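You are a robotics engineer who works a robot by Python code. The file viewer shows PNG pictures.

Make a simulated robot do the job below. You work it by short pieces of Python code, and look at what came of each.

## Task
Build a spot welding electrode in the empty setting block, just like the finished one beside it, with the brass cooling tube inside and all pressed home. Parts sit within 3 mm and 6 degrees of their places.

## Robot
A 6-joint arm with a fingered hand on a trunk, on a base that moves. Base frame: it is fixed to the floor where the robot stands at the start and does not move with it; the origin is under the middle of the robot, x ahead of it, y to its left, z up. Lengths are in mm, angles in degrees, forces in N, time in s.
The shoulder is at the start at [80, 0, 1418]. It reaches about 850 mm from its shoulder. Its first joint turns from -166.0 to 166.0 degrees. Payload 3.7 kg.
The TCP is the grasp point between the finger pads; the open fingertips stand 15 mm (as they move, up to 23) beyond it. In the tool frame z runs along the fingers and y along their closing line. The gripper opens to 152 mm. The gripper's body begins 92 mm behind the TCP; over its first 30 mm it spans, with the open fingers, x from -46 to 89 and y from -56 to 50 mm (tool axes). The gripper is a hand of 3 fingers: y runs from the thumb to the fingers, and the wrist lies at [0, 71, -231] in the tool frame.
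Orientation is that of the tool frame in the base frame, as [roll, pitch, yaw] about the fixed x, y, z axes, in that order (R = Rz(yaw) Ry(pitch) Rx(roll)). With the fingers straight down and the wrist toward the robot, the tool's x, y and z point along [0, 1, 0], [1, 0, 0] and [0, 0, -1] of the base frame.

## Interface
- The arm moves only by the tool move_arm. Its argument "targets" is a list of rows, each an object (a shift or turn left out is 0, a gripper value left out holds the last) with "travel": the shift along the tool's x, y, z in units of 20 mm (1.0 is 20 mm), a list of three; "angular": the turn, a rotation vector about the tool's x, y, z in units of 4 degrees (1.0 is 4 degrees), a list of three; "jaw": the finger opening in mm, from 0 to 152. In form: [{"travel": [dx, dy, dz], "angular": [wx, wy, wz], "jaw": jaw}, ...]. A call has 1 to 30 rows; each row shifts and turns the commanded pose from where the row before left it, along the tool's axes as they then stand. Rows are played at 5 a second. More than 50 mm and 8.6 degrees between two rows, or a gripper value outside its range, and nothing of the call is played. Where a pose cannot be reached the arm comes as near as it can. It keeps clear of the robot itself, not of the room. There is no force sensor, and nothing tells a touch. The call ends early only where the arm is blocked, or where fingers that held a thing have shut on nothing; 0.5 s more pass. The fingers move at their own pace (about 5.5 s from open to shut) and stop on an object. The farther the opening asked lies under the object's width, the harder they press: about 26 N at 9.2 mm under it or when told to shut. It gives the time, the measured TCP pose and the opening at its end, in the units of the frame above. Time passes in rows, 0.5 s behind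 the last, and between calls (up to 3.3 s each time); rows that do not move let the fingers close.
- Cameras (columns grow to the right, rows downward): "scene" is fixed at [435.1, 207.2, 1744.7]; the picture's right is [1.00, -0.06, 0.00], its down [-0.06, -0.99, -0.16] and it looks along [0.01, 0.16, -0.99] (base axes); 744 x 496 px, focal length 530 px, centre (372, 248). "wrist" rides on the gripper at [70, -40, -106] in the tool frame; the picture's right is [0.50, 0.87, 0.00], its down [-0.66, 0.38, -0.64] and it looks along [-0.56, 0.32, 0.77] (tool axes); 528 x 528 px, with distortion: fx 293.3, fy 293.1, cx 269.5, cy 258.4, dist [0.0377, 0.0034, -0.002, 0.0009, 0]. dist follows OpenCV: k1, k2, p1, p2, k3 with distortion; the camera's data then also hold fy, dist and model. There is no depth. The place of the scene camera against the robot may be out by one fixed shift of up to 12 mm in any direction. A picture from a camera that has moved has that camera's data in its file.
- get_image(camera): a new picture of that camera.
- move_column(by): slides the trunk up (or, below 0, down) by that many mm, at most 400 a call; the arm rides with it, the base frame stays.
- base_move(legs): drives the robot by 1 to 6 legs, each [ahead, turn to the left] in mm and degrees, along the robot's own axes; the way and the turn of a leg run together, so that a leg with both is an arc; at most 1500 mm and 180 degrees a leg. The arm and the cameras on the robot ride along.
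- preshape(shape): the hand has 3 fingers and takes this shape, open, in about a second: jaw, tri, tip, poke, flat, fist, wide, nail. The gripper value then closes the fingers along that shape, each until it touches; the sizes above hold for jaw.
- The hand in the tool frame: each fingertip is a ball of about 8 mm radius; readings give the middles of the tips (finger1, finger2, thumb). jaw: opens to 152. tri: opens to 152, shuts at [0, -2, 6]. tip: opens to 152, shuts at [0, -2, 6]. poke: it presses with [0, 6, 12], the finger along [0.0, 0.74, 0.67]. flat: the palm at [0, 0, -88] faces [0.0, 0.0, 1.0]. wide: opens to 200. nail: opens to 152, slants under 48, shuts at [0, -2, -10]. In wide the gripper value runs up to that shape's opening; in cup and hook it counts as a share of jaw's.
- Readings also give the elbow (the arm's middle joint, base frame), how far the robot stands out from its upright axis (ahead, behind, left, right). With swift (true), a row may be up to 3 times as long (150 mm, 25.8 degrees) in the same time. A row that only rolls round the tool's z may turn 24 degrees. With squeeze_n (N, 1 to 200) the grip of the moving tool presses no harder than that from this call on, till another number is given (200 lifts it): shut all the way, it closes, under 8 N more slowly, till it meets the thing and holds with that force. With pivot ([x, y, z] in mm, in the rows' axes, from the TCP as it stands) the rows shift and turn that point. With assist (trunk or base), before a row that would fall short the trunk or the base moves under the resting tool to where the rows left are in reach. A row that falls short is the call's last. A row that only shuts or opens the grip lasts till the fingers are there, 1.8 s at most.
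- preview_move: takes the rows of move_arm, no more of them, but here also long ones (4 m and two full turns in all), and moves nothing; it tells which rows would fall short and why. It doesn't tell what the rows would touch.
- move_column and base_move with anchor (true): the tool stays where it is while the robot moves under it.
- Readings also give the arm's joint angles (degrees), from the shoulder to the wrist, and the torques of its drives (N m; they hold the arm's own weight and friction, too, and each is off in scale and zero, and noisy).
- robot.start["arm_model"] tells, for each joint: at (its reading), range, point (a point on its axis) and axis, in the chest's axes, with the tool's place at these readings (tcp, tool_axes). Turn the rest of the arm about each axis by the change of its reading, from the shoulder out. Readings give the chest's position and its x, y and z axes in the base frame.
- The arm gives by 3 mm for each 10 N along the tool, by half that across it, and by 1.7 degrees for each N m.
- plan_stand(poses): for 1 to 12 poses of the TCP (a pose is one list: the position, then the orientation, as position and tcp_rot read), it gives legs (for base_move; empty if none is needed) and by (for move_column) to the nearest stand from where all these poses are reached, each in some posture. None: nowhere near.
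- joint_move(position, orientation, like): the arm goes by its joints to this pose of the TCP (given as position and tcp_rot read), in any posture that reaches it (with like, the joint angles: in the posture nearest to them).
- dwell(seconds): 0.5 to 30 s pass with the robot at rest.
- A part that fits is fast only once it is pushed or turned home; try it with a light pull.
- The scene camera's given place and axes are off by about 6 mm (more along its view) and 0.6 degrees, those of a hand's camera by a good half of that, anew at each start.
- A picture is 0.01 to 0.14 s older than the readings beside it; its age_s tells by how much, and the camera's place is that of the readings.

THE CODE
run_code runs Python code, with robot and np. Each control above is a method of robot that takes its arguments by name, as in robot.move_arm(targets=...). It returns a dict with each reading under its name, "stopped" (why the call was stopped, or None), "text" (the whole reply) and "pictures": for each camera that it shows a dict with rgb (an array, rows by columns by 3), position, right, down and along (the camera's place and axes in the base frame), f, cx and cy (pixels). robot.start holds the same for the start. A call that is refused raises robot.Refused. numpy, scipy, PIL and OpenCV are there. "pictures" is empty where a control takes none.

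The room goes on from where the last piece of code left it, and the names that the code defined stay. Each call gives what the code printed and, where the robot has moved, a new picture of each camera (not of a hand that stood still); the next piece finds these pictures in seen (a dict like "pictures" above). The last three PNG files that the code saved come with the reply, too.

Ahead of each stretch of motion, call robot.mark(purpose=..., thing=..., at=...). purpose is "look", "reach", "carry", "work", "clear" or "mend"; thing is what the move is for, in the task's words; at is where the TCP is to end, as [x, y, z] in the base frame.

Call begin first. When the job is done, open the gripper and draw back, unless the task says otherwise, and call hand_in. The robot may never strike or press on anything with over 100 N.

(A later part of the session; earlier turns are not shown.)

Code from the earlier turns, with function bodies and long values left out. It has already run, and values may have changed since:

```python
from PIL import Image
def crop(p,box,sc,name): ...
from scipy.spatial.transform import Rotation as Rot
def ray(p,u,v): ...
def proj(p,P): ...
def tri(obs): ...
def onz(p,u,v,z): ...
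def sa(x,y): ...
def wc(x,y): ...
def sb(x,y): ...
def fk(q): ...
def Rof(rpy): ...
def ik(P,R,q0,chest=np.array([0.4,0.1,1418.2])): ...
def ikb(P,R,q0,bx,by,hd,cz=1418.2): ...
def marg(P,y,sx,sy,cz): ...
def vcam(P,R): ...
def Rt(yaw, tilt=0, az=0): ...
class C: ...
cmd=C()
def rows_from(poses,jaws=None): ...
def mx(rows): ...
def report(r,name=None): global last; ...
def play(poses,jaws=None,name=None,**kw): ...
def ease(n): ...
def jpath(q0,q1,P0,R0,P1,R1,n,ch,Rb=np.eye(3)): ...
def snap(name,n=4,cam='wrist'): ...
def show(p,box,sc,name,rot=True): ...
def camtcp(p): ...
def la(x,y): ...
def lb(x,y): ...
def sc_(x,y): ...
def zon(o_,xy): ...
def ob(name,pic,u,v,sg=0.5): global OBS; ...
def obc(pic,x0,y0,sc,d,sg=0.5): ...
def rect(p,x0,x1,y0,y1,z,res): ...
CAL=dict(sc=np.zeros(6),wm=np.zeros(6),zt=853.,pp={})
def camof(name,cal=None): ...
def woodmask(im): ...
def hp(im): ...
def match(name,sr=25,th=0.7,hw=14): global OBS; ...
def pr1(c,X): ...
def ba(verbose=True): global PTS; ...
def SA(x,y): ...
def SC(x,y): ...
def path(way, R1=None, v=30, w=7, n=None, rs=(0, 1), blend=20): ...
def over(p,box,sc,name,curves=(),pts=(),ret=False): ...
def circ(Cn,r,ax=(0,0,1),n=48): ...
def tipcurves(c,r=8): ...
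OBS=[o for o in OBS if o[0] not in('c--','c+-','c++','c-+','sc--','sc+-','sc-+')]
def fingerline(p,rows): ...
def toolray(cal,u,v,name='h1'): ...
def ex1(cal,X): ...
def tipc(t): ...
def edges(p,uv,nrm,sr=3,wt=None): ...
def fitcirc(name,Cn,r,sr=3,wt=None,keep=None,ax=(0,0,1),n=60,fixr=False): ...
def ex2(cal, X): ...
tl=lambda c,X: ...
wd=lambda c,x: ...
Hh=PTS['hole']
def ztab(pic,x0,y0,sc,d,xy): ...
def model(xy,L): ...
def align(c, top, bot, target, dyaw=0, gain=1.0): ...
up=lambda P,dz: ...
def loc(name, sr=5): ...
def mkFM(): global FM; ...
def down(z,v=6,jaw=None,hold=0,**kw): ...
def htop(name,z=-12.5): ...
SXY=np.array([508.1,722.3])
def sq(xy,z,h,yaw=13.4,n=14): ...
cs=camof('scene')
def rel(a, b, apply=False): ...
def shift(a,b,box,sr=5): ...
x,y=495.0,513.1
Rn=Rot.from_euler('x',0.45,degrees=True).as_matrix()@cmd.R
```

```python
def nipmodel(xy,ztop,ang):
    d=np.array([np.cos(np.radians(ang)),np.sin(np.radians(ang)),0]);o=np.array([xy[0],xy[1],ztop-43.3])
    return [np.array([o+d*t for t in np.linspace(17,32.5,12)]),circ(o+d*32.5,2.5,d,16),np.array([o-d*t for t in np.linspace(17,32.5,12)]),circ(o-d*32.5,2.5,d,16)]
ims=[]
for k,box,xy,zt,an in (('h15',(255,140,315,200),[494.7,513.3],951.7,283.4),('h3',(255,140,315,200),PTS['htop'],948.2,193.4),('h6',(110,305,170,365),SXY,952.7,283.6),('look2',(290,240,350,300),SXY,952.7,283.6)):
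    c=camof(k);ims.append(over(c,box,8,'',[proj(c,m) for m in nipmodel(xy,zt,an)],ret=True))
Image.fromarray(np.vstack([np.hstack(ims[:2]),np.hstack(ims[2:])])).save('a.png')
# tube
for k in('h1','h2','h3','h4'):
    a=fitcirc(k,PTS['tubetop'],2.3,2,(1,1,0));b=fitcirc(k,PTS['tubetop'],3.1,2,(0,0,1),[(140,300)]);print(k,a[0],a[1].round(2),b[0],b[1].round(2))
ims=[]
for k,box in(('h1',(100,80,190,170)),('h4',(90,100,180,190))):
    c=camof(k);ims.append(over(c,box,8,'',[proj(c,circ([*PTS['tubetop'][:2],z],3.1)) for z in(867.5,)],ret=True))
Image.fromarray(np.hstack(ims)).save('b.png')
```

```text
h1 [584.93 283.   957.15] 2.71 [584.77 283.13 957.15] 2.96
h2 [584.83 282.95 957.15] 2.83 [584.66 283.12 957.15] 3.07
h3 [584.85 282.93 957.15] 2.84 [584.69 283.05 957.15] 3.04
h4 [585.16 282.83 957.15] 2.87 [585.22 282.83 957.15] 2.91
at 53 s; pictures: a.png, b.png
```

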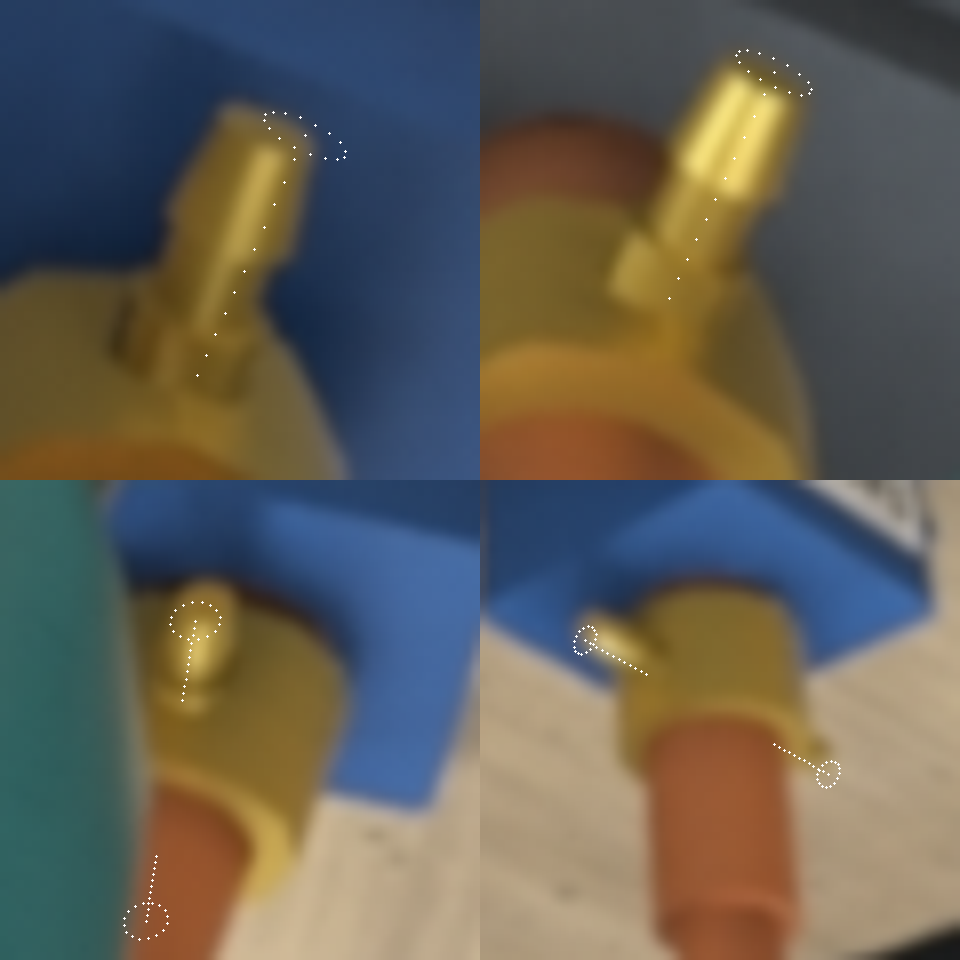

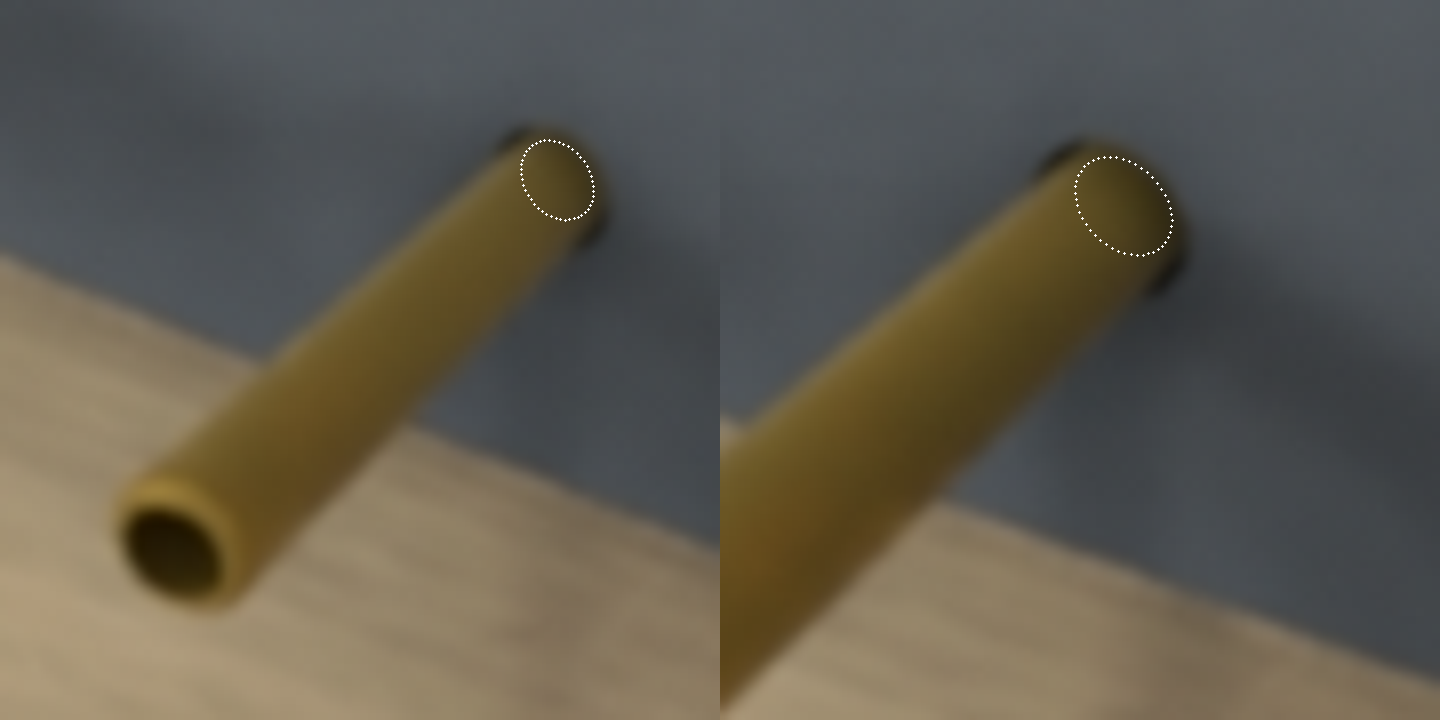

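```python
robot.mark(purpose="work",thing="seat the electrode holder with its nipples like the sample's",at=[x,y,935])
Rn=Rot.from_euler('z',-3.7,degrees=True).as_matrix()@cmd.R
r=play([(np.array([x,y,z]),Rn) for z in(937.9,935,931.5)])
w=snap('h16');c=rel('h10','h16',True);htop('h16',-16)
for k in('h1','h2','h3','h4'):
    a=fitcirc(k,PTS['tubetop'],2.6,2,(1,1,0));ob('tubetop',k,*a[2],0.2)
TB=np.array([584.9,282.95,957.15])
robot.mark(purpose="clear",thing="electrode holder",at=[x,y,985])
r=play([(np.array([x,y,935.5]),Rn)]*2,[None,38])
robot.mark(purpose="reach",thing="brass cooling tube",at=[TB[0],TB[1],957])
ps=path([[x,y,1000],[TB[0],TB[1],1000],[TB[0],TB[1],980]],Rt(240),v=30,rs=(.12,.95),blend=25)
r=play(ps,[None]*4+[28]*(len(ps)-4))
w=snap('t1');c=loc('t1')
S=snap('scene_t1',6,'scene')
over(c,(200,160,340,300),6,'a.png',[proj(c,circ(TB,2.85))])
over(camof('scene_t1'),(355,0,425,190),6,'b.png',[proj(cs,m) for m in nipmodel(Hh,950.8,283.4)+nipmodel(SXY,950.8,283.6)+[circ([Hh[0],Hh[1],950.8],12.55)]])
```

```text
t 54.2 stopped None pos [494.3 513.7 935.6] rot [179.7, 0.1, -88.8] meas-cmd [-0.7  0.6  4.1] [-0.16  0.02  0.3 ] w 21.0
   q [48.9, 26.0, 0.0, 79.5, -19.8, -70.9, -149.0] tau [2.51, 12.45, 3.45, 5.1, -0.67, 0.31, -0.38] chest [33.6, 201.6, 1423.1] tips [[15.5, 8.9, 6.5], [-14.3, 7.1, 5.9], [-0.5, -16.6, 5.1]]
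h10 -> h16 95 res 0.05 dP [ 0.37  0.59 -6.77] dcmd [  0.3    0.54 -10.66] P-cmd [0.3  0.04 3.68] rot [-0.09  0.01  0.27]
  top uv [266.82 273.61] r 12.45 z on axis [495.07 513.62 951.01]
t 55.7 stopped None pos [495.  514.3 937.1] rot [179.7, 0.1, -88.8] meas-cmd [0.  1.2 1.6] [-0.16  0.02  0.3 ] w 39.9
   q [48.9, 26.1, 0.0, 79.7, -19.8, -71.3, -149.2] tau [1.74, 15.35, 2.67, 5.87, -0.55, 0.7, -0.3] chest [34.8, 201.9, 1421.9] tips [[24.1, 14.4, 5.6], [-23.9, 14.0, 6.4], [0.1, -26.5, 5.9]]
t 58.8 stopped None pos [584.7 282.7 982.2] rot [-179.9, 0.1, -119.9] meas-cmd [-0.2  -0.25  2.2 ] [ 0.04 -0.14  0.1 ] w 28.7
   q [75.9, 33.5, 0.0, 76.3, -21.9, -75.9, -146.7] tau [2.02, 16.89, 3.04, 5.94, -0.72, 0.72, -0.3] chest [34.9, 202.0, 1421.9] tips [[18.2, 10.4, 5.7], [-18.9, 11.1, 6.1], [-0.1, -22.0, 5.9]]
t1 matches 29 shift [2.56 1.4 ]
t1 P [584.59 282.25 981.01] P-cmd [-0.31 -0.7   1.01] rot [ 0.06 -0.13  0.13]
at 59 s; pictures: scene, wrist, a.png, b.png
```

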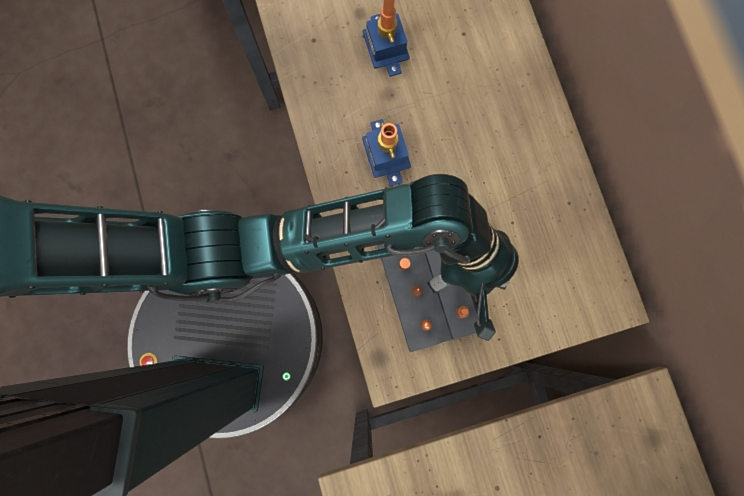

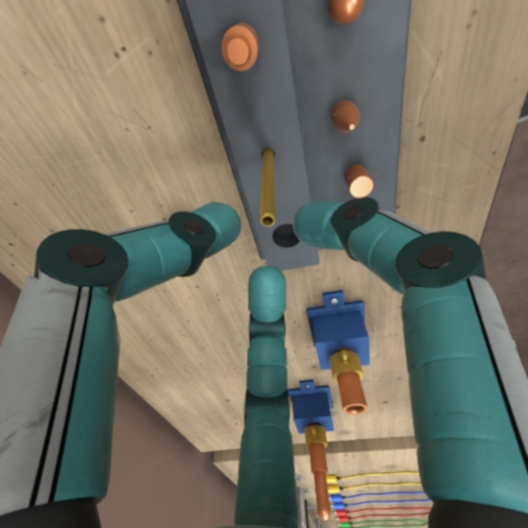

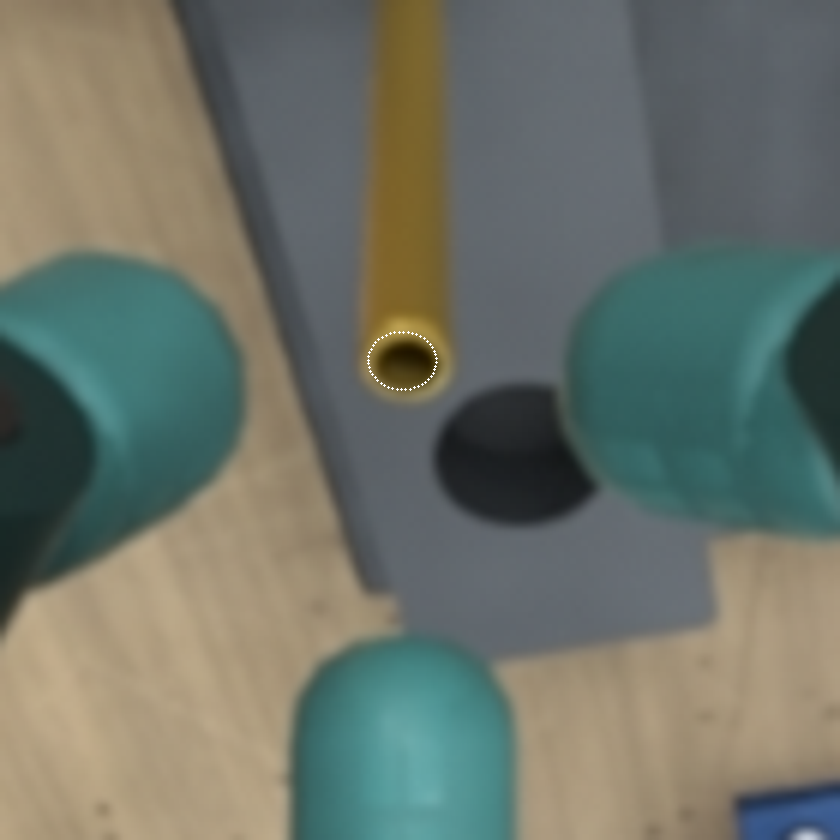

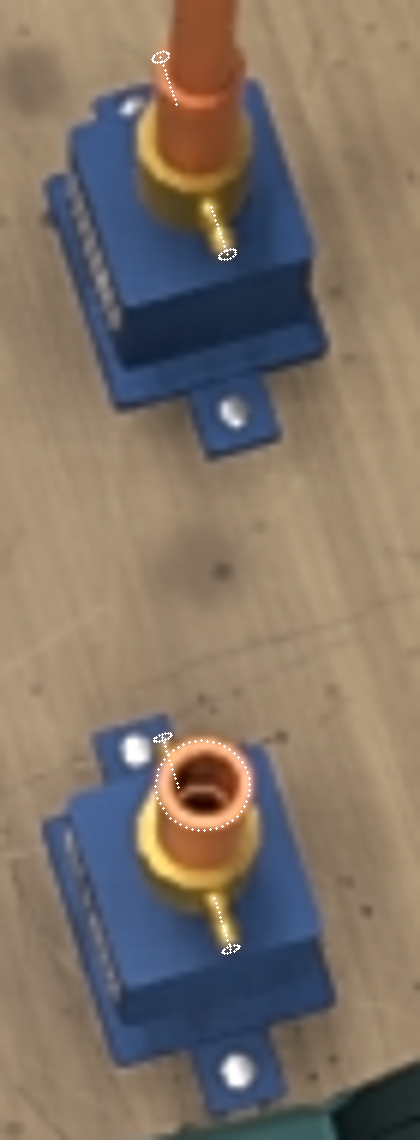

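```python
c=camof('t1')
ims=[over(c,(280,280,380,528),5,'',[proj(c,m) for xy in(Hh,SXY) for m in model(xy,[(950.8-56,17),(950.8-34,17),(950.8,12.5)])+nipmodel(xy,950.8,283.5)[:2]+[sq(xy,889.7,29.5)]],ret=True),over(c,(280,280,380,528),5,'',ret=True)]
Image.fromarray(np.hstack(ims)).save('a.png')
over(c,(205,0,385,240),5,'b.png',[proj(c,circ(PTS['shank'],5.5)),proj(c,circ(PTS['flat'],8.8)),proj(c,circ(PTS['point'],1.5))])
Image.fromarray(np.hstack([over(camof('scene_t1'),(376,118,402,144),22,'',ret=True),over(camof('scene'),(429,211,455,237),22,'',ret=True),over(camof('h1'),(240,170,292,222),11,'',ret=True)])).point(lambda v:255*(v/255)**.65).save('c.png')
```

```text
at 59 s; pictures: a.png, b.png, c.png
```

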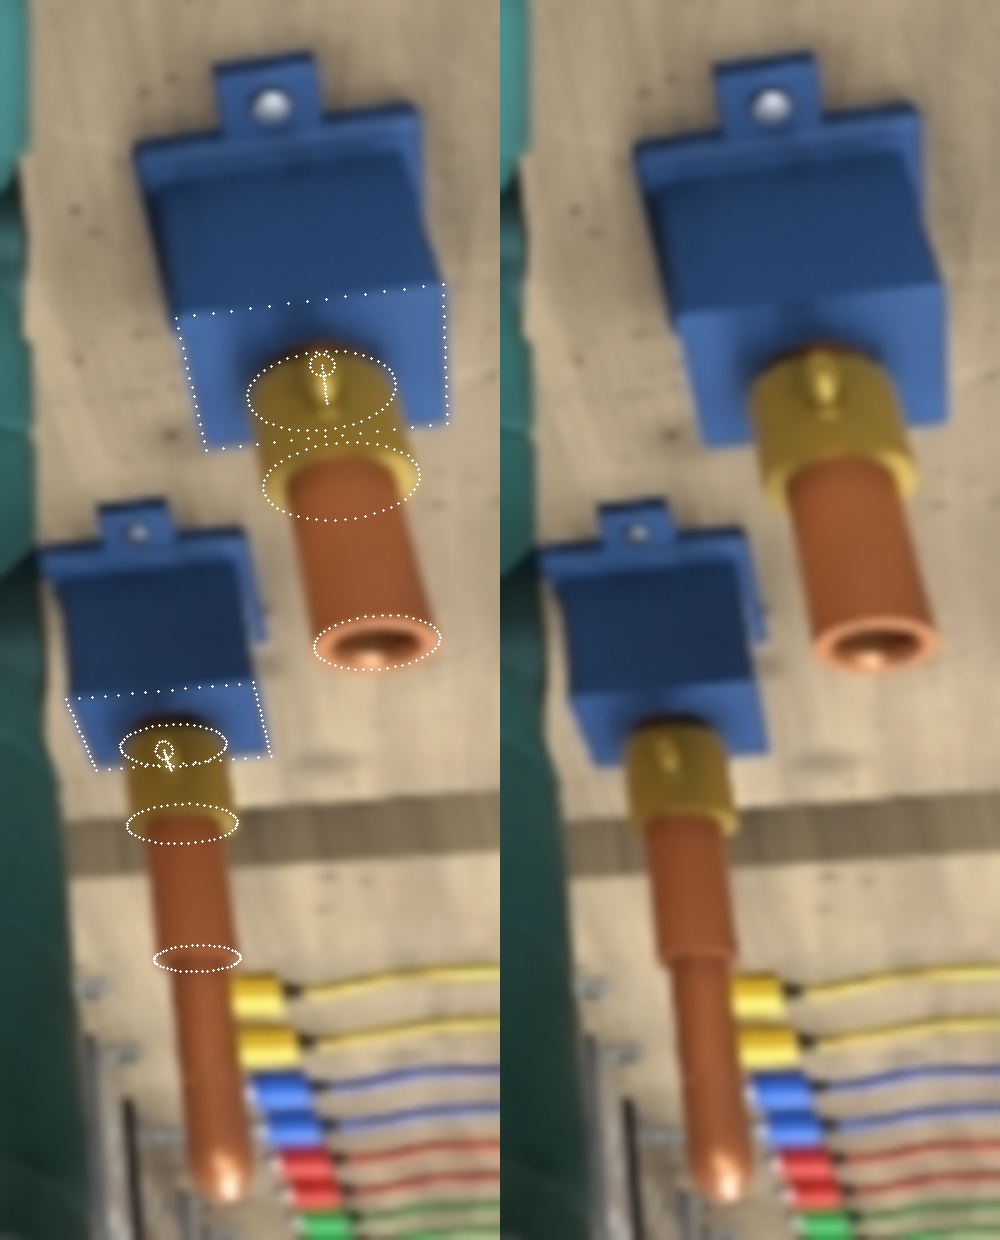

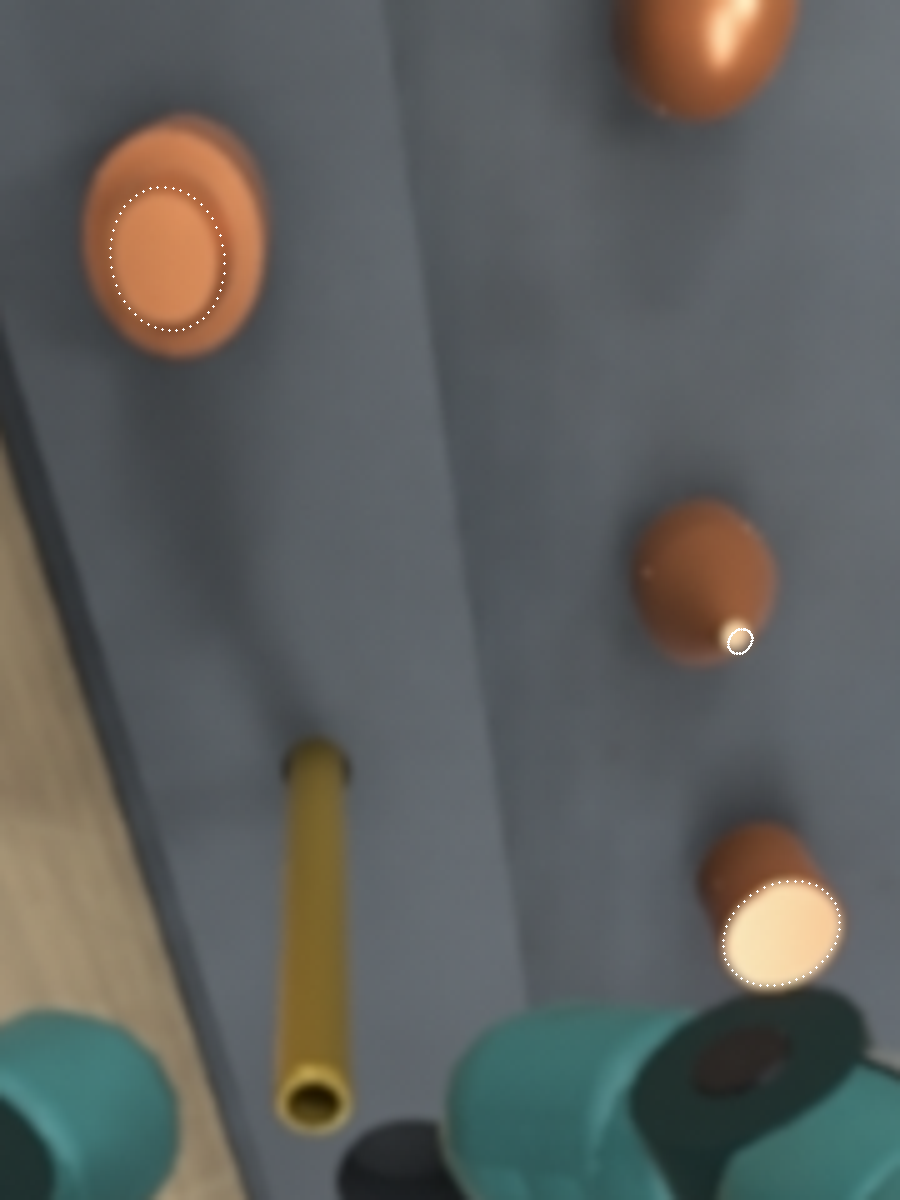

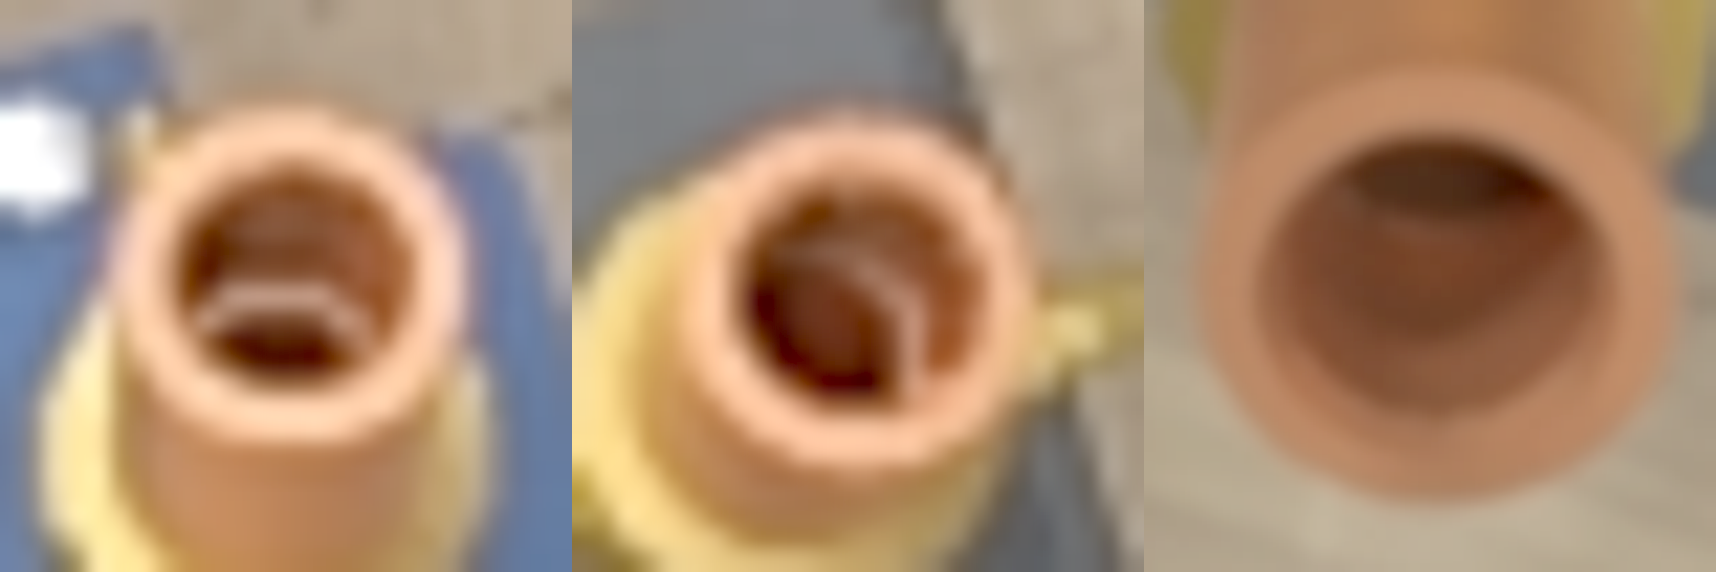

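```python
a=fitcirc('t1',TB,3.9,1.5,None,[(170,10)]);print(a[:3]);ob('tubetop','t1',*a[2],0.2)
a=fitcirc('t1',PTS['flat'],8.8,2,(-.3,-1,-.5));print(a[:3]);ob('flat','t1',*a[2],0.2)
a=fitcirc('t1',PTS['shank'],5.2,1.5,(-1,-1,0));print(a[:3]);ob('shank','t1',*a[2],0.2)
obc('t1',205,0,5,{'point':(736,634)},0.3);obc('t1',280,280,5,{'b-':(272,107),'sb-':(139,534)},0.4)
OBS=[o for o in OBS if o[1] in('scene','start','up','look1','look2','h1','h2','h3','h4','h5','t1')]
old={k:v.copy() for k,v in CAL['pp'].items()};oldH=PTS['hole'].copy()
SAME=['h4','h5','t1']
ba()
c=camof('t1');print(c['P']-cmd.P,tl(c,PTS['tubetop']),PTS['hole']-oldH)
```

```text
(array([584.99, 282.48, 957.15]), np.float64(3.253708653799243), array([266.39, 218.92]))
(array([511.89, 308.24, 870.84]), np.float64(8.830814377315052), array([360.9 , 187.02]))
(array([599.32, 219.75, 907.51]), np.float64(5.0063167738399095), array([237.5 ,  51.47]))
rms 0.47 sc [  6.11 -10.48  17.77  -0.16  -0.58   0.17] wm [-0.95  0.31  3.65 -0.32 -0.02 -0.38] +- [0.44 0.28 1.77 0.06 0.06 0.11] zt 844.7 +- 1.8
   h1 [-0.9  -0.17 -0.47 -0.12  0.05  0.15]
   h2 [-0.19 -0.42  1.21  0.06 -0.03 -0.02]
   h3 [-1.39 -0.39  0.54  0.04 -0.01  0.01]
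   h4 [-0.39  0.18  0.19 -0.06 -0.03  0.01]
   h5 [-0.77 -0.88  0.83  0.04 -0.11 -0.02]
   look1 [-1.    1.01  2.63  0.2  -0.02 -0.21]
   look2 [ 0.11  0.5   0.1  -0.    0.02  0.04]
   start [ 0.18  0.21  0.84  0.04 -0.05  0.06]
   t1 [-1.11  1.99 -0.17 -0.02  0.08  0.09]
   up [ 0.32  0.05 -0.28  0.    0.02  0.03]
   point [530.79 261.22 882.34] [0.57 0.51 1.92]
   shank [599.6  220.2  908.51] [0.62 0.56 1.86]
   t1 [463.23 371.62 847.98] [0.88 0.64 2.01]
   t2 [513.13 160.2  847.13] [1.   0.92 2.05]
   st [584.22 178.52 870.35] [1.18 1.09 2.06]
   tubetop [585.32 283.14 957.91] [0.53 0.46 1.83]
   flat [512.42 308.02 872.74] [0.48 0.4  1.89]
   b- [506.59 462.85 853.28] [0.4  0.43 1.88]
   b+ [481.92 563.12 855.23] [1.   1.48 3.  ]
   sb- [518.96 671.36 851.96] [0.69 1.23 2.05]
   nip [536.86 348.37 906.19] [0.51 0.48 2.13]
   htop [568.26 356.55 949.42] [0.56 0.47 1.92]
   hole [494.93 513.61 890.84] [0.37 0.44 1.82]
[-0.   -0.52  1.12] [-0.78  0.03 23.22] [-0.01  0.08  1.12]
at 59 s; pictures: none, as the robot has not moved
```

```python
Hh=PTS['hole'].copy();HT=951.9;TB=PTS['tubetop'].copy();mkFM();cs=camof('scene')
d=c['Rtool']@np.array([-0.25,0,0])
ps=path([[cmd.P[0]+d[0],cmd.P[1]+d[1],cmd.P[2]-25.7]],v=10);n=len(ps);ps+=[ps[-1]]
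r=play(ps,[20]*n+[0])
w=snap('t2');c=rel('t1','t2',True);print(tipc(r['fingertips']))
over(c,(200,130,340,300),6,'a.png',[proj(c,circ(TB,3.9)),proj(c,circ([TB[0],TB[1],868.5],3.9))])
```

```text
t 61.2 stopped None pos [584.8 282.5 955.8] rot [-179.9, 0.1, -119.9] meas-cmd [-0.22 -0.67  1.5 ] [ 0.04 -0.14  0.1 ] w 4.5
   q [75.8, 32.7, 0.0, 72.1, -22.5, -71.2, -144.6] tau [2.02, 15.71, 3.16, 5.54, -0.63, 0.65, -0.3] chest [35.1, 201.9, 1421.9] tips [[8.0, 6.1, 5.1], [-7.5, 4.5, 5.2], [0.3, -8.4, 5.2]]
t1 -> t2 56 res 0.05 dP [  0.79   0.48 -26.01] dcmd [  0.12   0.22 -25.7 ] P-cmd [ 0.66 -0.25  0.82] rot [ 0.02 -0.27  0.13]
(array([0.73, 0.67]), np.float64(9.077181047221645))
at 61 s; pictures: scene, wrist, a.png
```

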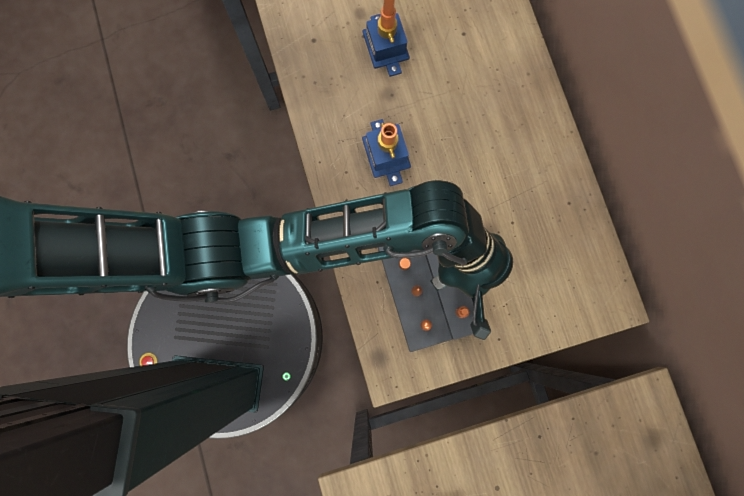

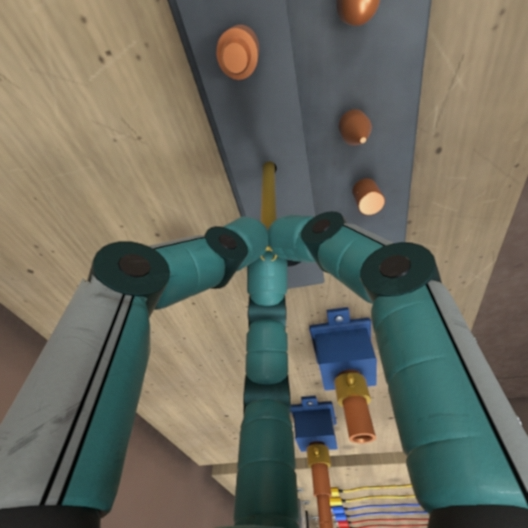

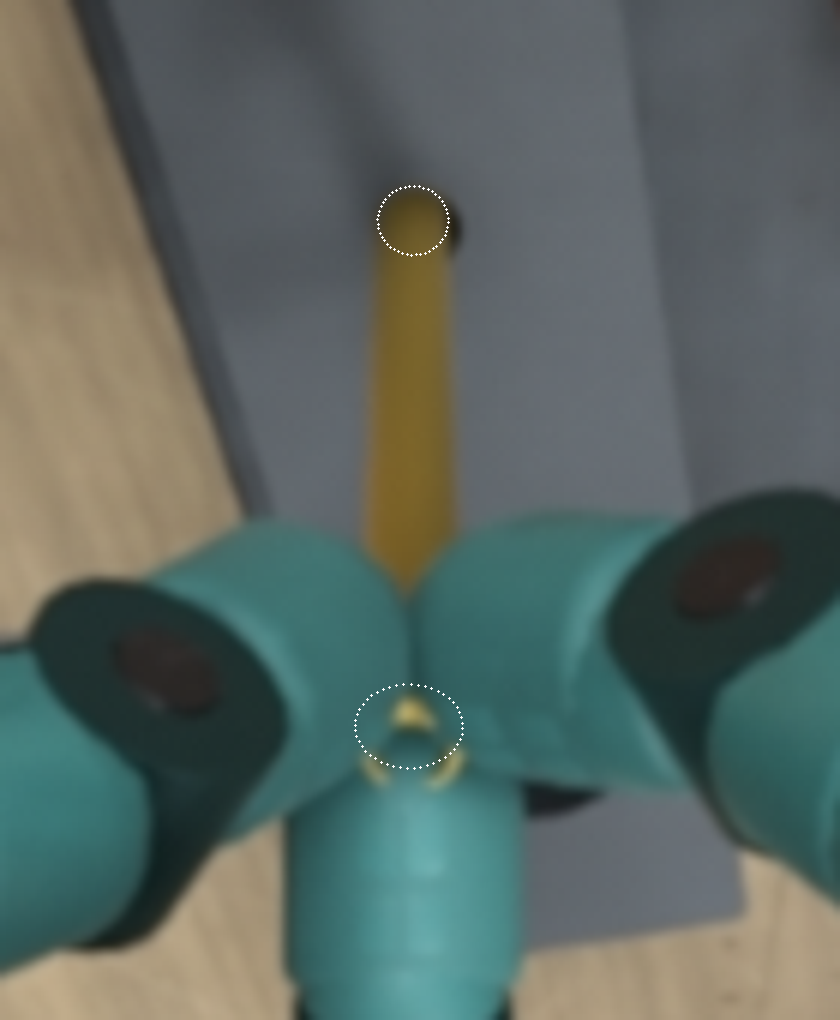

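```python
robot.mark(purpose="carry",thing="brass cooling tube into the holder",at=[float(Hh[0]),float(Hh[1]),968])
P0=cmd.P.copy()
ps=path([[P0[0],P0[1],1015],[Hh[0]+20,Hh[1]-50,1075],[Hh[0],Hh[1],1064]],Rt(275),v=24,rs=(.2,.95),blend=30)
pv=robot.preview_move(targets=rows_from(ps));print(len(ps),pv['text'])
if 'every row' in pv['text']:
    r=play(ps)
    w=snap('t3');loc('t3');c=rel('h5','t3',True)
    S=snap('scene_t3',6,'scene')
    over(c,(225,115,315,275),7,'a.png',[proj(c,circ([Hh[0],Hh[1],HT],12.55))])
    over(camof('scene_t3'),(370,95,410,150),18,'b.png',[proj(cs,circ([Hh[0],Hh[1],HT],12.55))])
```

```text
18 every row is in reach
fingertips at the last pose, as now bent (base frame): [[490.0, 506.0, 1060.0], [488.0, 522.0, 1060.0], [502.0, 515.0, 1060.0]]
t 65.1 stopped None pos [ 493.9  513.8 1065.8] rot [179.9, -0.1, -85.2] meas-cmd [-1.03  0.19  1.8 ] [-0.11  0.09 -0.2 ] w 4.4
   q [49.1, 33.1, 0.0, 96.7, -16.6, -92.9, -160.1] tau [1.08, 16.91, 3.06, 5.2, -0.47, 0.65, -0.24] chest [34.9, 202.1, 1421.9] tips [[8.0, 6.1, 5.1], [-7.5, 4.5, 5.2], [0.3, -8.4, 5.2]]
t3 matches 23 shift [ 0.22 -1.18]
t3 P [ 494.92  512.83 1064.8 ] P-cmd [-0.01 -0.78  0.8 ] rot [-0.04  0.15 -0.14]
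h5 -> t3 103 res 0.06 dP [-0.01  0.3  66.07] dcmd [ 0.52  1.06 66.  ] P-cmd [-0.11 -0.73  0.71] rot [-0.02  0.13 -0.18]
at 65 s; pictures: scene, wrist, a.png, b.png
```

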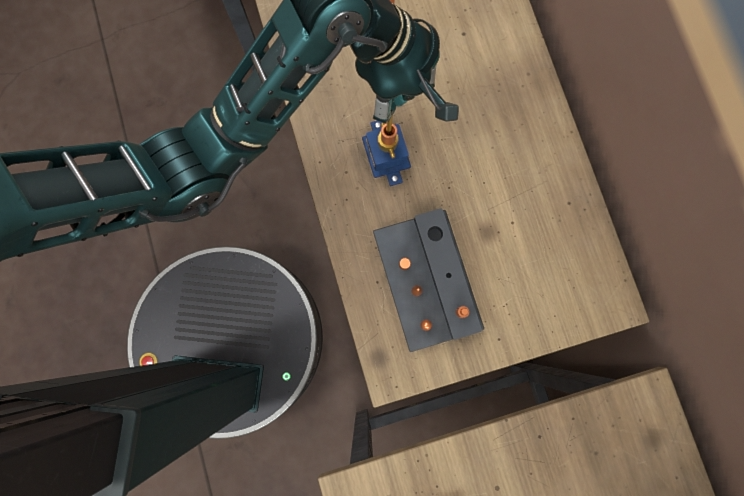

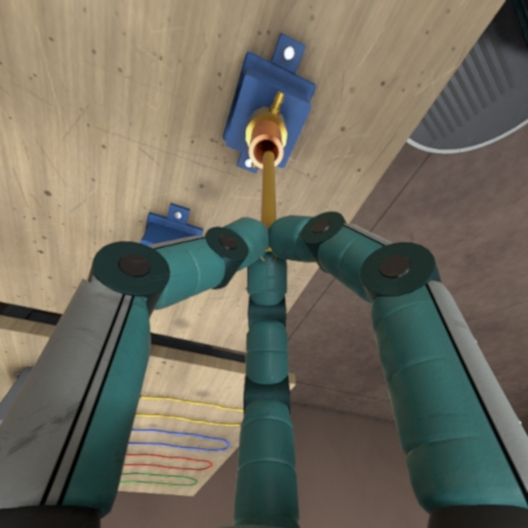

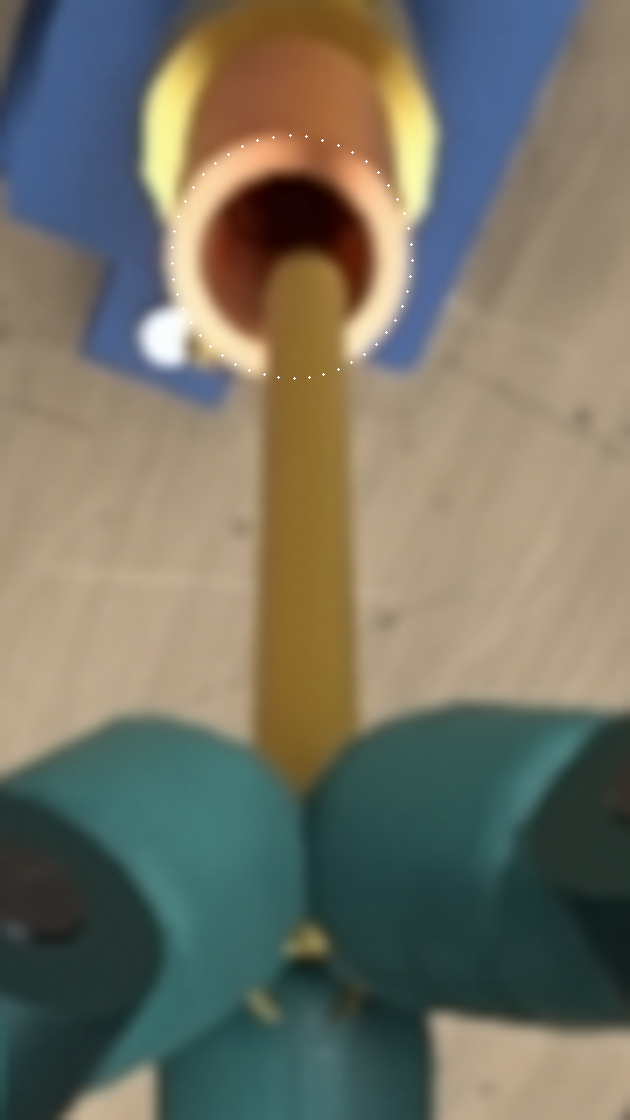

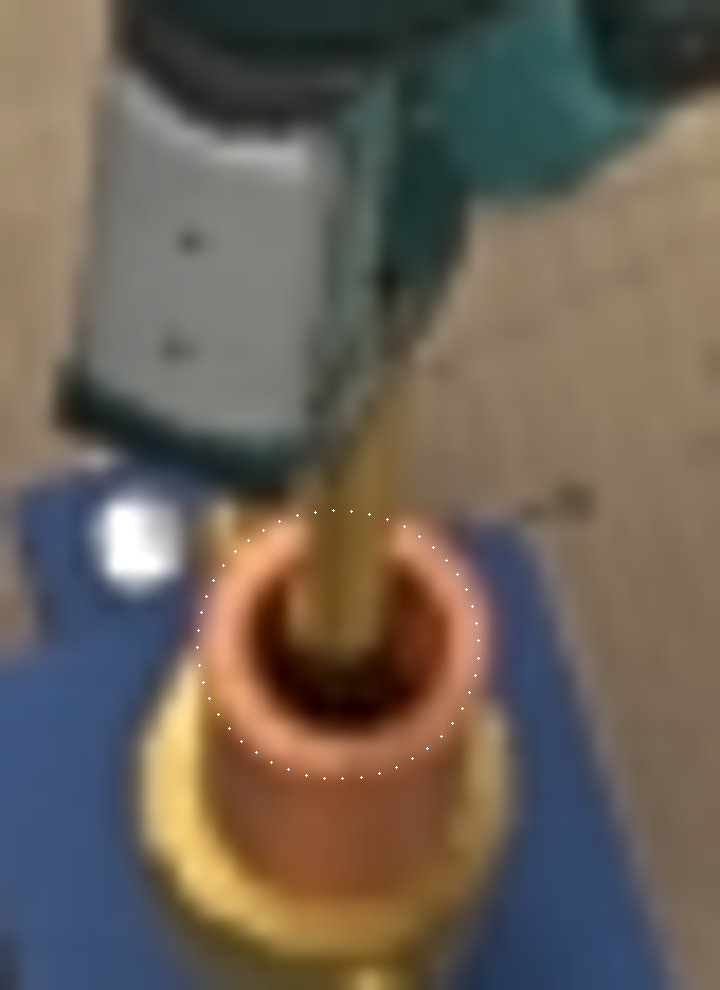

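```python
HC=np.array([Hh[0],Hh[1],HT])
a1=fitcirc('t3',HC,9.2,2,(.3,1,1),[(320,235)],n=90);print('wrist inner',a1[:2])
a2=fitcirc('t3',HC,12.6,2,(0,-.3,-1),[(320,215)],n=90);print('wrist outer',a2[:2])
a3=fitcirc('scene_t1',HC,9.0,1.5,(.3,1,1),n=90);print('scene inner',a3[:2])
a4=fitcirc('scene_t3',HC,9.0,1.5,(.3,1,1),[(130,50)],n=90);print('scene inner',a4[:2])
a5=fitcirc('t1',HC,12.5,1.5,(-1,1,1),[(170,10)],n=90,fixr=True);print('t1',a5[:2])
print(tri([(c,*a1[2]),(cs,*a3[2]),(camof('t1'),*a5[2])]))
zb=c['P'][2]-(camof('t2')['P'][2]-850.5);print('zb',zb)
for z in(zb-2,zb,zb+2):
    b1=fitcirc('t3',onz(c,268.3,156,z),3.9,2,(0,1,0),[(15,165)],n=60);b2=fitcirc('scene_t3',onz(cs,388.2,129,z),3.9,1.5,(0,1,0),[(180,360)],n=60)
    print(z,b1[0],b1[1].round(2),tl(c,b1[0]),b2[0],b2[1].round(2))
def lateral(name,rows,u0,hw,wt,zf=None):
    c=camof(name);out=[]
    for v in rows:
        h=hw(v) if callable(hw) else hw
        E,st=edges(c,np.array([[u0-h,v],[u0+h,v]],float),np.array([[-1.,0],[1,0]]),2.5,wt)
        u=E[:,0].mean();o,d=ray(c,u,v);o=tl(c,o);d=c['Rtool'].T@d
        al=np.array([-.866,.5,0]);X=o+d*(-(o@al)/(d@al));out.append((v,u,E[1,0]-E[0,0],X@[.5,.866,0],X[2],(E[1,0]-E[0,0])/2*((wd(c,X)-c['position'])@c['along'])/c['f']))
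    return np.array(out)
print(lateral('t3',[160,175,182,190,198,206,213],268.2,6.5,(0,0,1)))
o,d=ray(c,225+306/7-.5,115+982/7-.5);print([tl(c,onz(c,225+306/7-.5,115+982/7-.5,c['P'][2]+z)) for z in(2.8,3.8)])
c2=camof('t2');print('tray hole',fitcirc('scene_t3',[TB[0],TB[1],868.5],4.5,2,(1,1,1))[:2],tl(c2,[TB[0],TB[1],868.5]))
print(shift('t2','t3',(258,245,280,265)))
```

```text
wrist inner (array([495.22, 513.94, 951.9 ]), np.float64(9.091241104545588))
wrist outer (array([495.22, 513.96, 951.9 ]), np.float64(12.701087946766492))
scene inner (array([495.77, 513.81, 951.9 ]), np.float64(8.788015107094902))
scene inner (array([495.73, 514.12, 951.9 ]), np.float64(8.952398283812009))
t1 (array([495.33, 513.57, 951.9 ]), np.float64(12.5))
(array([495.43, 513.82, 951.92]), [0.2, 0.3, 0.2])
zb 960.0883478060384
958.0883478060384 [493.38 513.14 958.09] 6.44 [ -0.4    1.17 106.62] [494.75 512.54 958.09] 8.51
960.0883478060384 [493.83 512.5  960.09] 6.41 [  0.28   0.77 104.62] [494.62 511.75 960.09] 8.49
962.0883478060384 [494.28 511.86 962.09] 6.37 [  0.96   0.38 102.62] [494.49 510.96 962.09] 8.47
[[160.   267.13  16.36  -0.06  96.85   5.68]
 [175.   268.18  12.33   0.64  72.97   3.89]
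 [182.   268.2   12.46   0.64  63.21   3.78]
 [190.   268.33  12.85   0.71  52.95   3.72]
 [198.   268.27  13.66   0.66  43.54   3.79]
 [206.   268.22  14.28   0.62  34.88   3.8 ]
 [213.   268.21  14.71   0.61  27.85   3.78]]
[array([-1.9 ,  1.77, -2.8 ]), array([-1.18,  1.36, -3.8 ])]
tray hole (array([585.12, 283.53, 868.5 ]), np.float64(4.32610207278277)) [ 0.23  0.77 86.62]
[0.38 0.88 0.64]
at 65 s; pictures: none, as the robot has not moved
```

```python
E,_=edges(c,np.array([[268.2,149.8]]),np.array([[0,-1.]]),2,(0,-1,0));print(E)
ct3=camof('scene_t3')
E2,_=edges(ct3,np.array([[388.1,131.2],[385.7,128.6],[390.7,128.6]]),np.array([[0,1.],[-1,0],[1,0]]),1.25,(0,-1,0));print(E2)
for z in(zb-2,zb,zb+2):
    X=onz(c,E[0,0],E[0,1]+.2,z);d=X-c['position'];d[2]=0;X=X+3.85*d/np.linalg.norm(d)
    Y=onz(cs,E2[0,0],E2[0,1]-.15,z);Y[1]+=3.85;Y[0]=onz(cs,E2[1:,0].mean(),128.8,z)[0]
    print(round(z,1),X,tl(c,X),'scene',Y-[0.35,0.1,0])
print(c['P'],Rot.from_matrix(c['Rtool']).as_euler('xyz',degrees=True))
Image.fromarray(np.hstack([over(camof(k),(250,240,285,270),20,'',[proj(camof(k),wd(camof(k),t)+circ([0,0,0],3.85)) for t in([-1.2,1.4,-3.8],)],ret=True) for k in('t2','t3')])).save('a.png')
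```

```text
[[268.2  150.55]]
[[388.1  131.04]
 [385.53 128.6 ]
 [390.64 128.6 ]]
958.1 [493.34 513.35 958.09] [ -0.62   1.19 106.62] scene [494.02 513.96 958.09]
960.1 [493.77 512.75 960.09] [  0.02   0.81 104.62] scene [493.89 513.18 960.09]
962.1 [494.2  512.15 962.09] [  0.65   0.44 102.62] scene [493.76 512.4  962.09]
[ 494.82  512.88 1064.71] [179.87  -0.01 -85.18]
at 65 s; pictures: a.png
```

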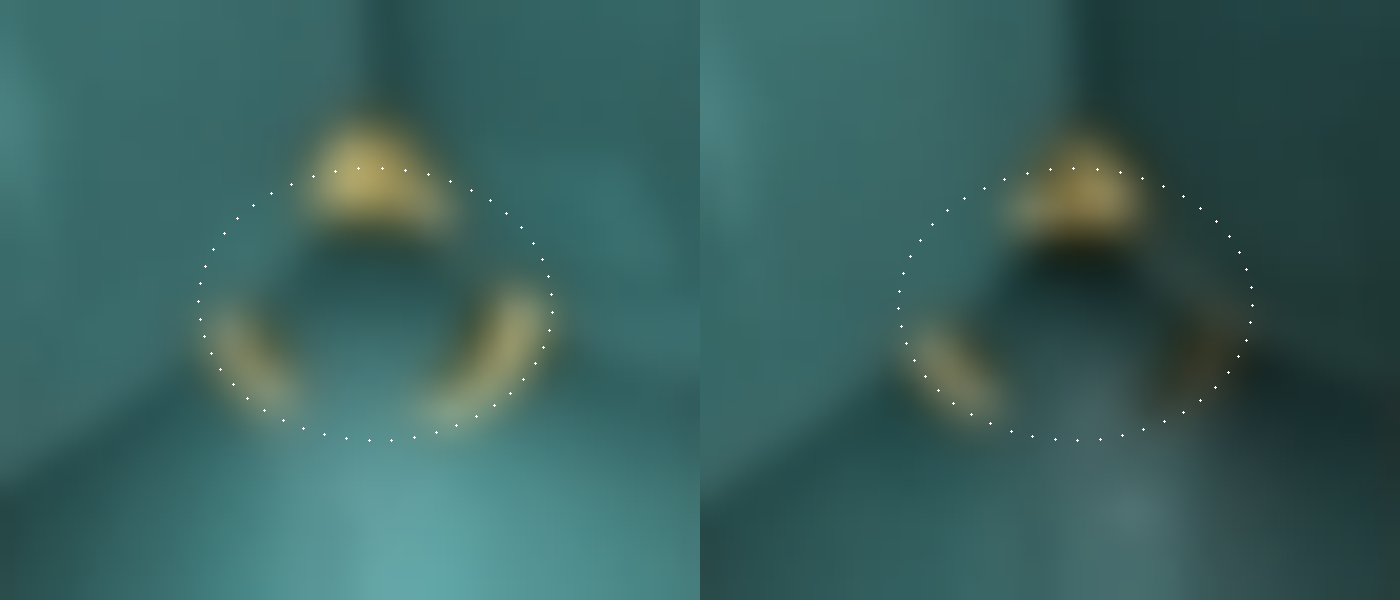

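```python
Pn,Rn=align(c,[-1.5,1.55,-3.3],[-.05,.8,104.6],[495.1,513.75,955],0,0.8)
print(Pn,Rot.from_matrix(Rn).as_euler('xyz',degrees=True))
r=play(path([Pn,up(Pn,-42)],Rn,v=10,rs=(0,.15),blend=2))
def chk(name,ref):
    snap(name,2);c=rel(ref,name,True);return c,c['P'][2]-cmd.P[2]
c,dz=chk('t4','h5');print(shift('t3','t4',(258,245,280,265)))
i=4
for zt in(1001,988,978,970):
    if dz>1.8: break
    r=down(zt,5);i+=1;c,dz=chk(f't{i}','h5');print(shift('t3',f't{i}',(258,245,280,265)))
over(c,(215,150,325,290),7,'a.png',[proj(c,circ([495.25,513.95,HT],12.55))])
```

```text
[ 496.73  513.44 1058.88] [179.79   0.63 -85.  ]
t 66.8 stopped None pos [ 495.8  513.3 1018.1] rot [179.9, 0.4, -85.0] meas-cmd [-0.93 -0.14  1.22] [-0.21 -0.13  0.  ] w 4.4
   q [49.5, 29.5, 0.0, 91.8, -16.1, -84.4, -157.6] tau [1.61, 15.35, 2.85, 5.58, -0.51, 0.8, -0.25] chest [34.9, 202.0, 1421.9] tips [[8.0, 6.1, 5.1], [-7.5, 4.5, 5.2], [0.3, -8.4, 5.2]]
h5 -> t4 110 res 0.05 dP [ 1.97  0.72 18.49] dcmd [ 2.33  0.88 18.88] P-cmd [ 0.07 -0.14  0.24] rot [-0.17 -0.21 -0.16]
[-0.02 -0.03  1.  ]
t 68.3 stopped None pos [ 496.3  513.4 1004.3] rot [179.9, 0.5, -85.1] meas-cmd [-0.43 -0.04  3.3 ] [-0.12 -0.12 -0.1 ] w 4.4
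   q [49.5, 28.6, 0.0, 90.0, -16.2, -81.8, -156.8] tau [1.19, 14.89, 3.56, 5.76, -0.42, 0.77, -0.33] chest [34.8, 201.9, 1421.9] tips [[8.0, 6.1, 5.1], [-7.5, 4.5, 5.2], [0.3, -8.4, 5.2]]
h5 -> t5 112 res 0.05 dP [2.08 0.96 3.42] dcmd [2.33 0.88 3.  ] P-cmd [0.18 0.1  1.05] rot [-0.14 -0.26 -0.18]
[-0.05 -0.06  0.99]
t 69.6 stopped None pos [495.5 513.9 990.4] rot [179.9, 0.5, -85.1] meas-cmd [-1.23  0.46  2.4 ] [-0.12 -0.12 -0.1 ] w 4.4
   q [49.5, 27.7, 0.0, 88.4, -16.3, -79.5, -156.1] tau [2.0, 15.1, 3.24, 5.51, -0.42, 0.79, -0.33] chest [34.8, 201.9, 1421.9] tips [[8.0, 6.1, 5.1], [-7.3, 4.5, 5.0], [0.3, -8.4, 5.2]]
h5 -> t6 113 res 0.05 dP [ 1.59  0.89 -9.91] dcmd [  2.33   0.88 -10.  ] P-cmd [-0.32  0.04  0.72] rot [-0.12 -0.2  -0.18]
[ 0.02 -0.3   0.98]
t 71.4 stopped None pos [495.  512.8 977.2] rot [180.0, 0.5, -85.0] meas-cmd [-1.73 -0.64 -0.8 ] [-0.11 -0.22 -0.  ] w 4.4
   q [49.5, 27.1, 0.0, 87.0, -16.4, -77.4, -155.5] tau [1.46, 14.87, 3.72, 5.86, -0.43, 0.73, -0.26] chest [34.8, 202.0, 1421.9] tips [[8.0, 6.1, 5.1], [-7.3, 4.5, 5.0], [0.3, -8.4, 5.2]]
h5 -> t7 102 res 0.05 dP [  1.52   0.66 -21.29] dcmd [  2.33   0.88 -20.  ] P-cmd [-0.39 -0.2  -0.66] rot [-0.1  -0.23 -0.16]
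[ 0.06 -0.2   0.98]
t 72.5 stopped None pos [495.8 514.6 970.5] rot [179.9, 0.5, -85.1] meas-cmd [-0.93  1.16  0.5 ] [-0.12 -0.12 -0.1 ] w 4.4
   q [49.4, 26.7, 0.0, 85.9, -16.6, -76.1, -155.1] tau [1.9, 15.63, 3.01, 5.85, -0.44, 0.84, -0.3] chest [34.8, 201.9, 1421.9] tips [[8.0, 6.1, 5.1], [-7.3, 4.5, 5.0], [0.3, -8.4, 5.2]]
h5 -> t8 102 res 0.05 dP [  0.9    0.79 -29.04] dcmd [  2.33   0.88 -28.  ] P-cmd [-1.01 -0.06 -0.4 ] rot [-0.12 -0.2  -0.18]
[ 0.03 -0.23  0.98]
at 73 s; pictures: scene, wrist, a.png
```

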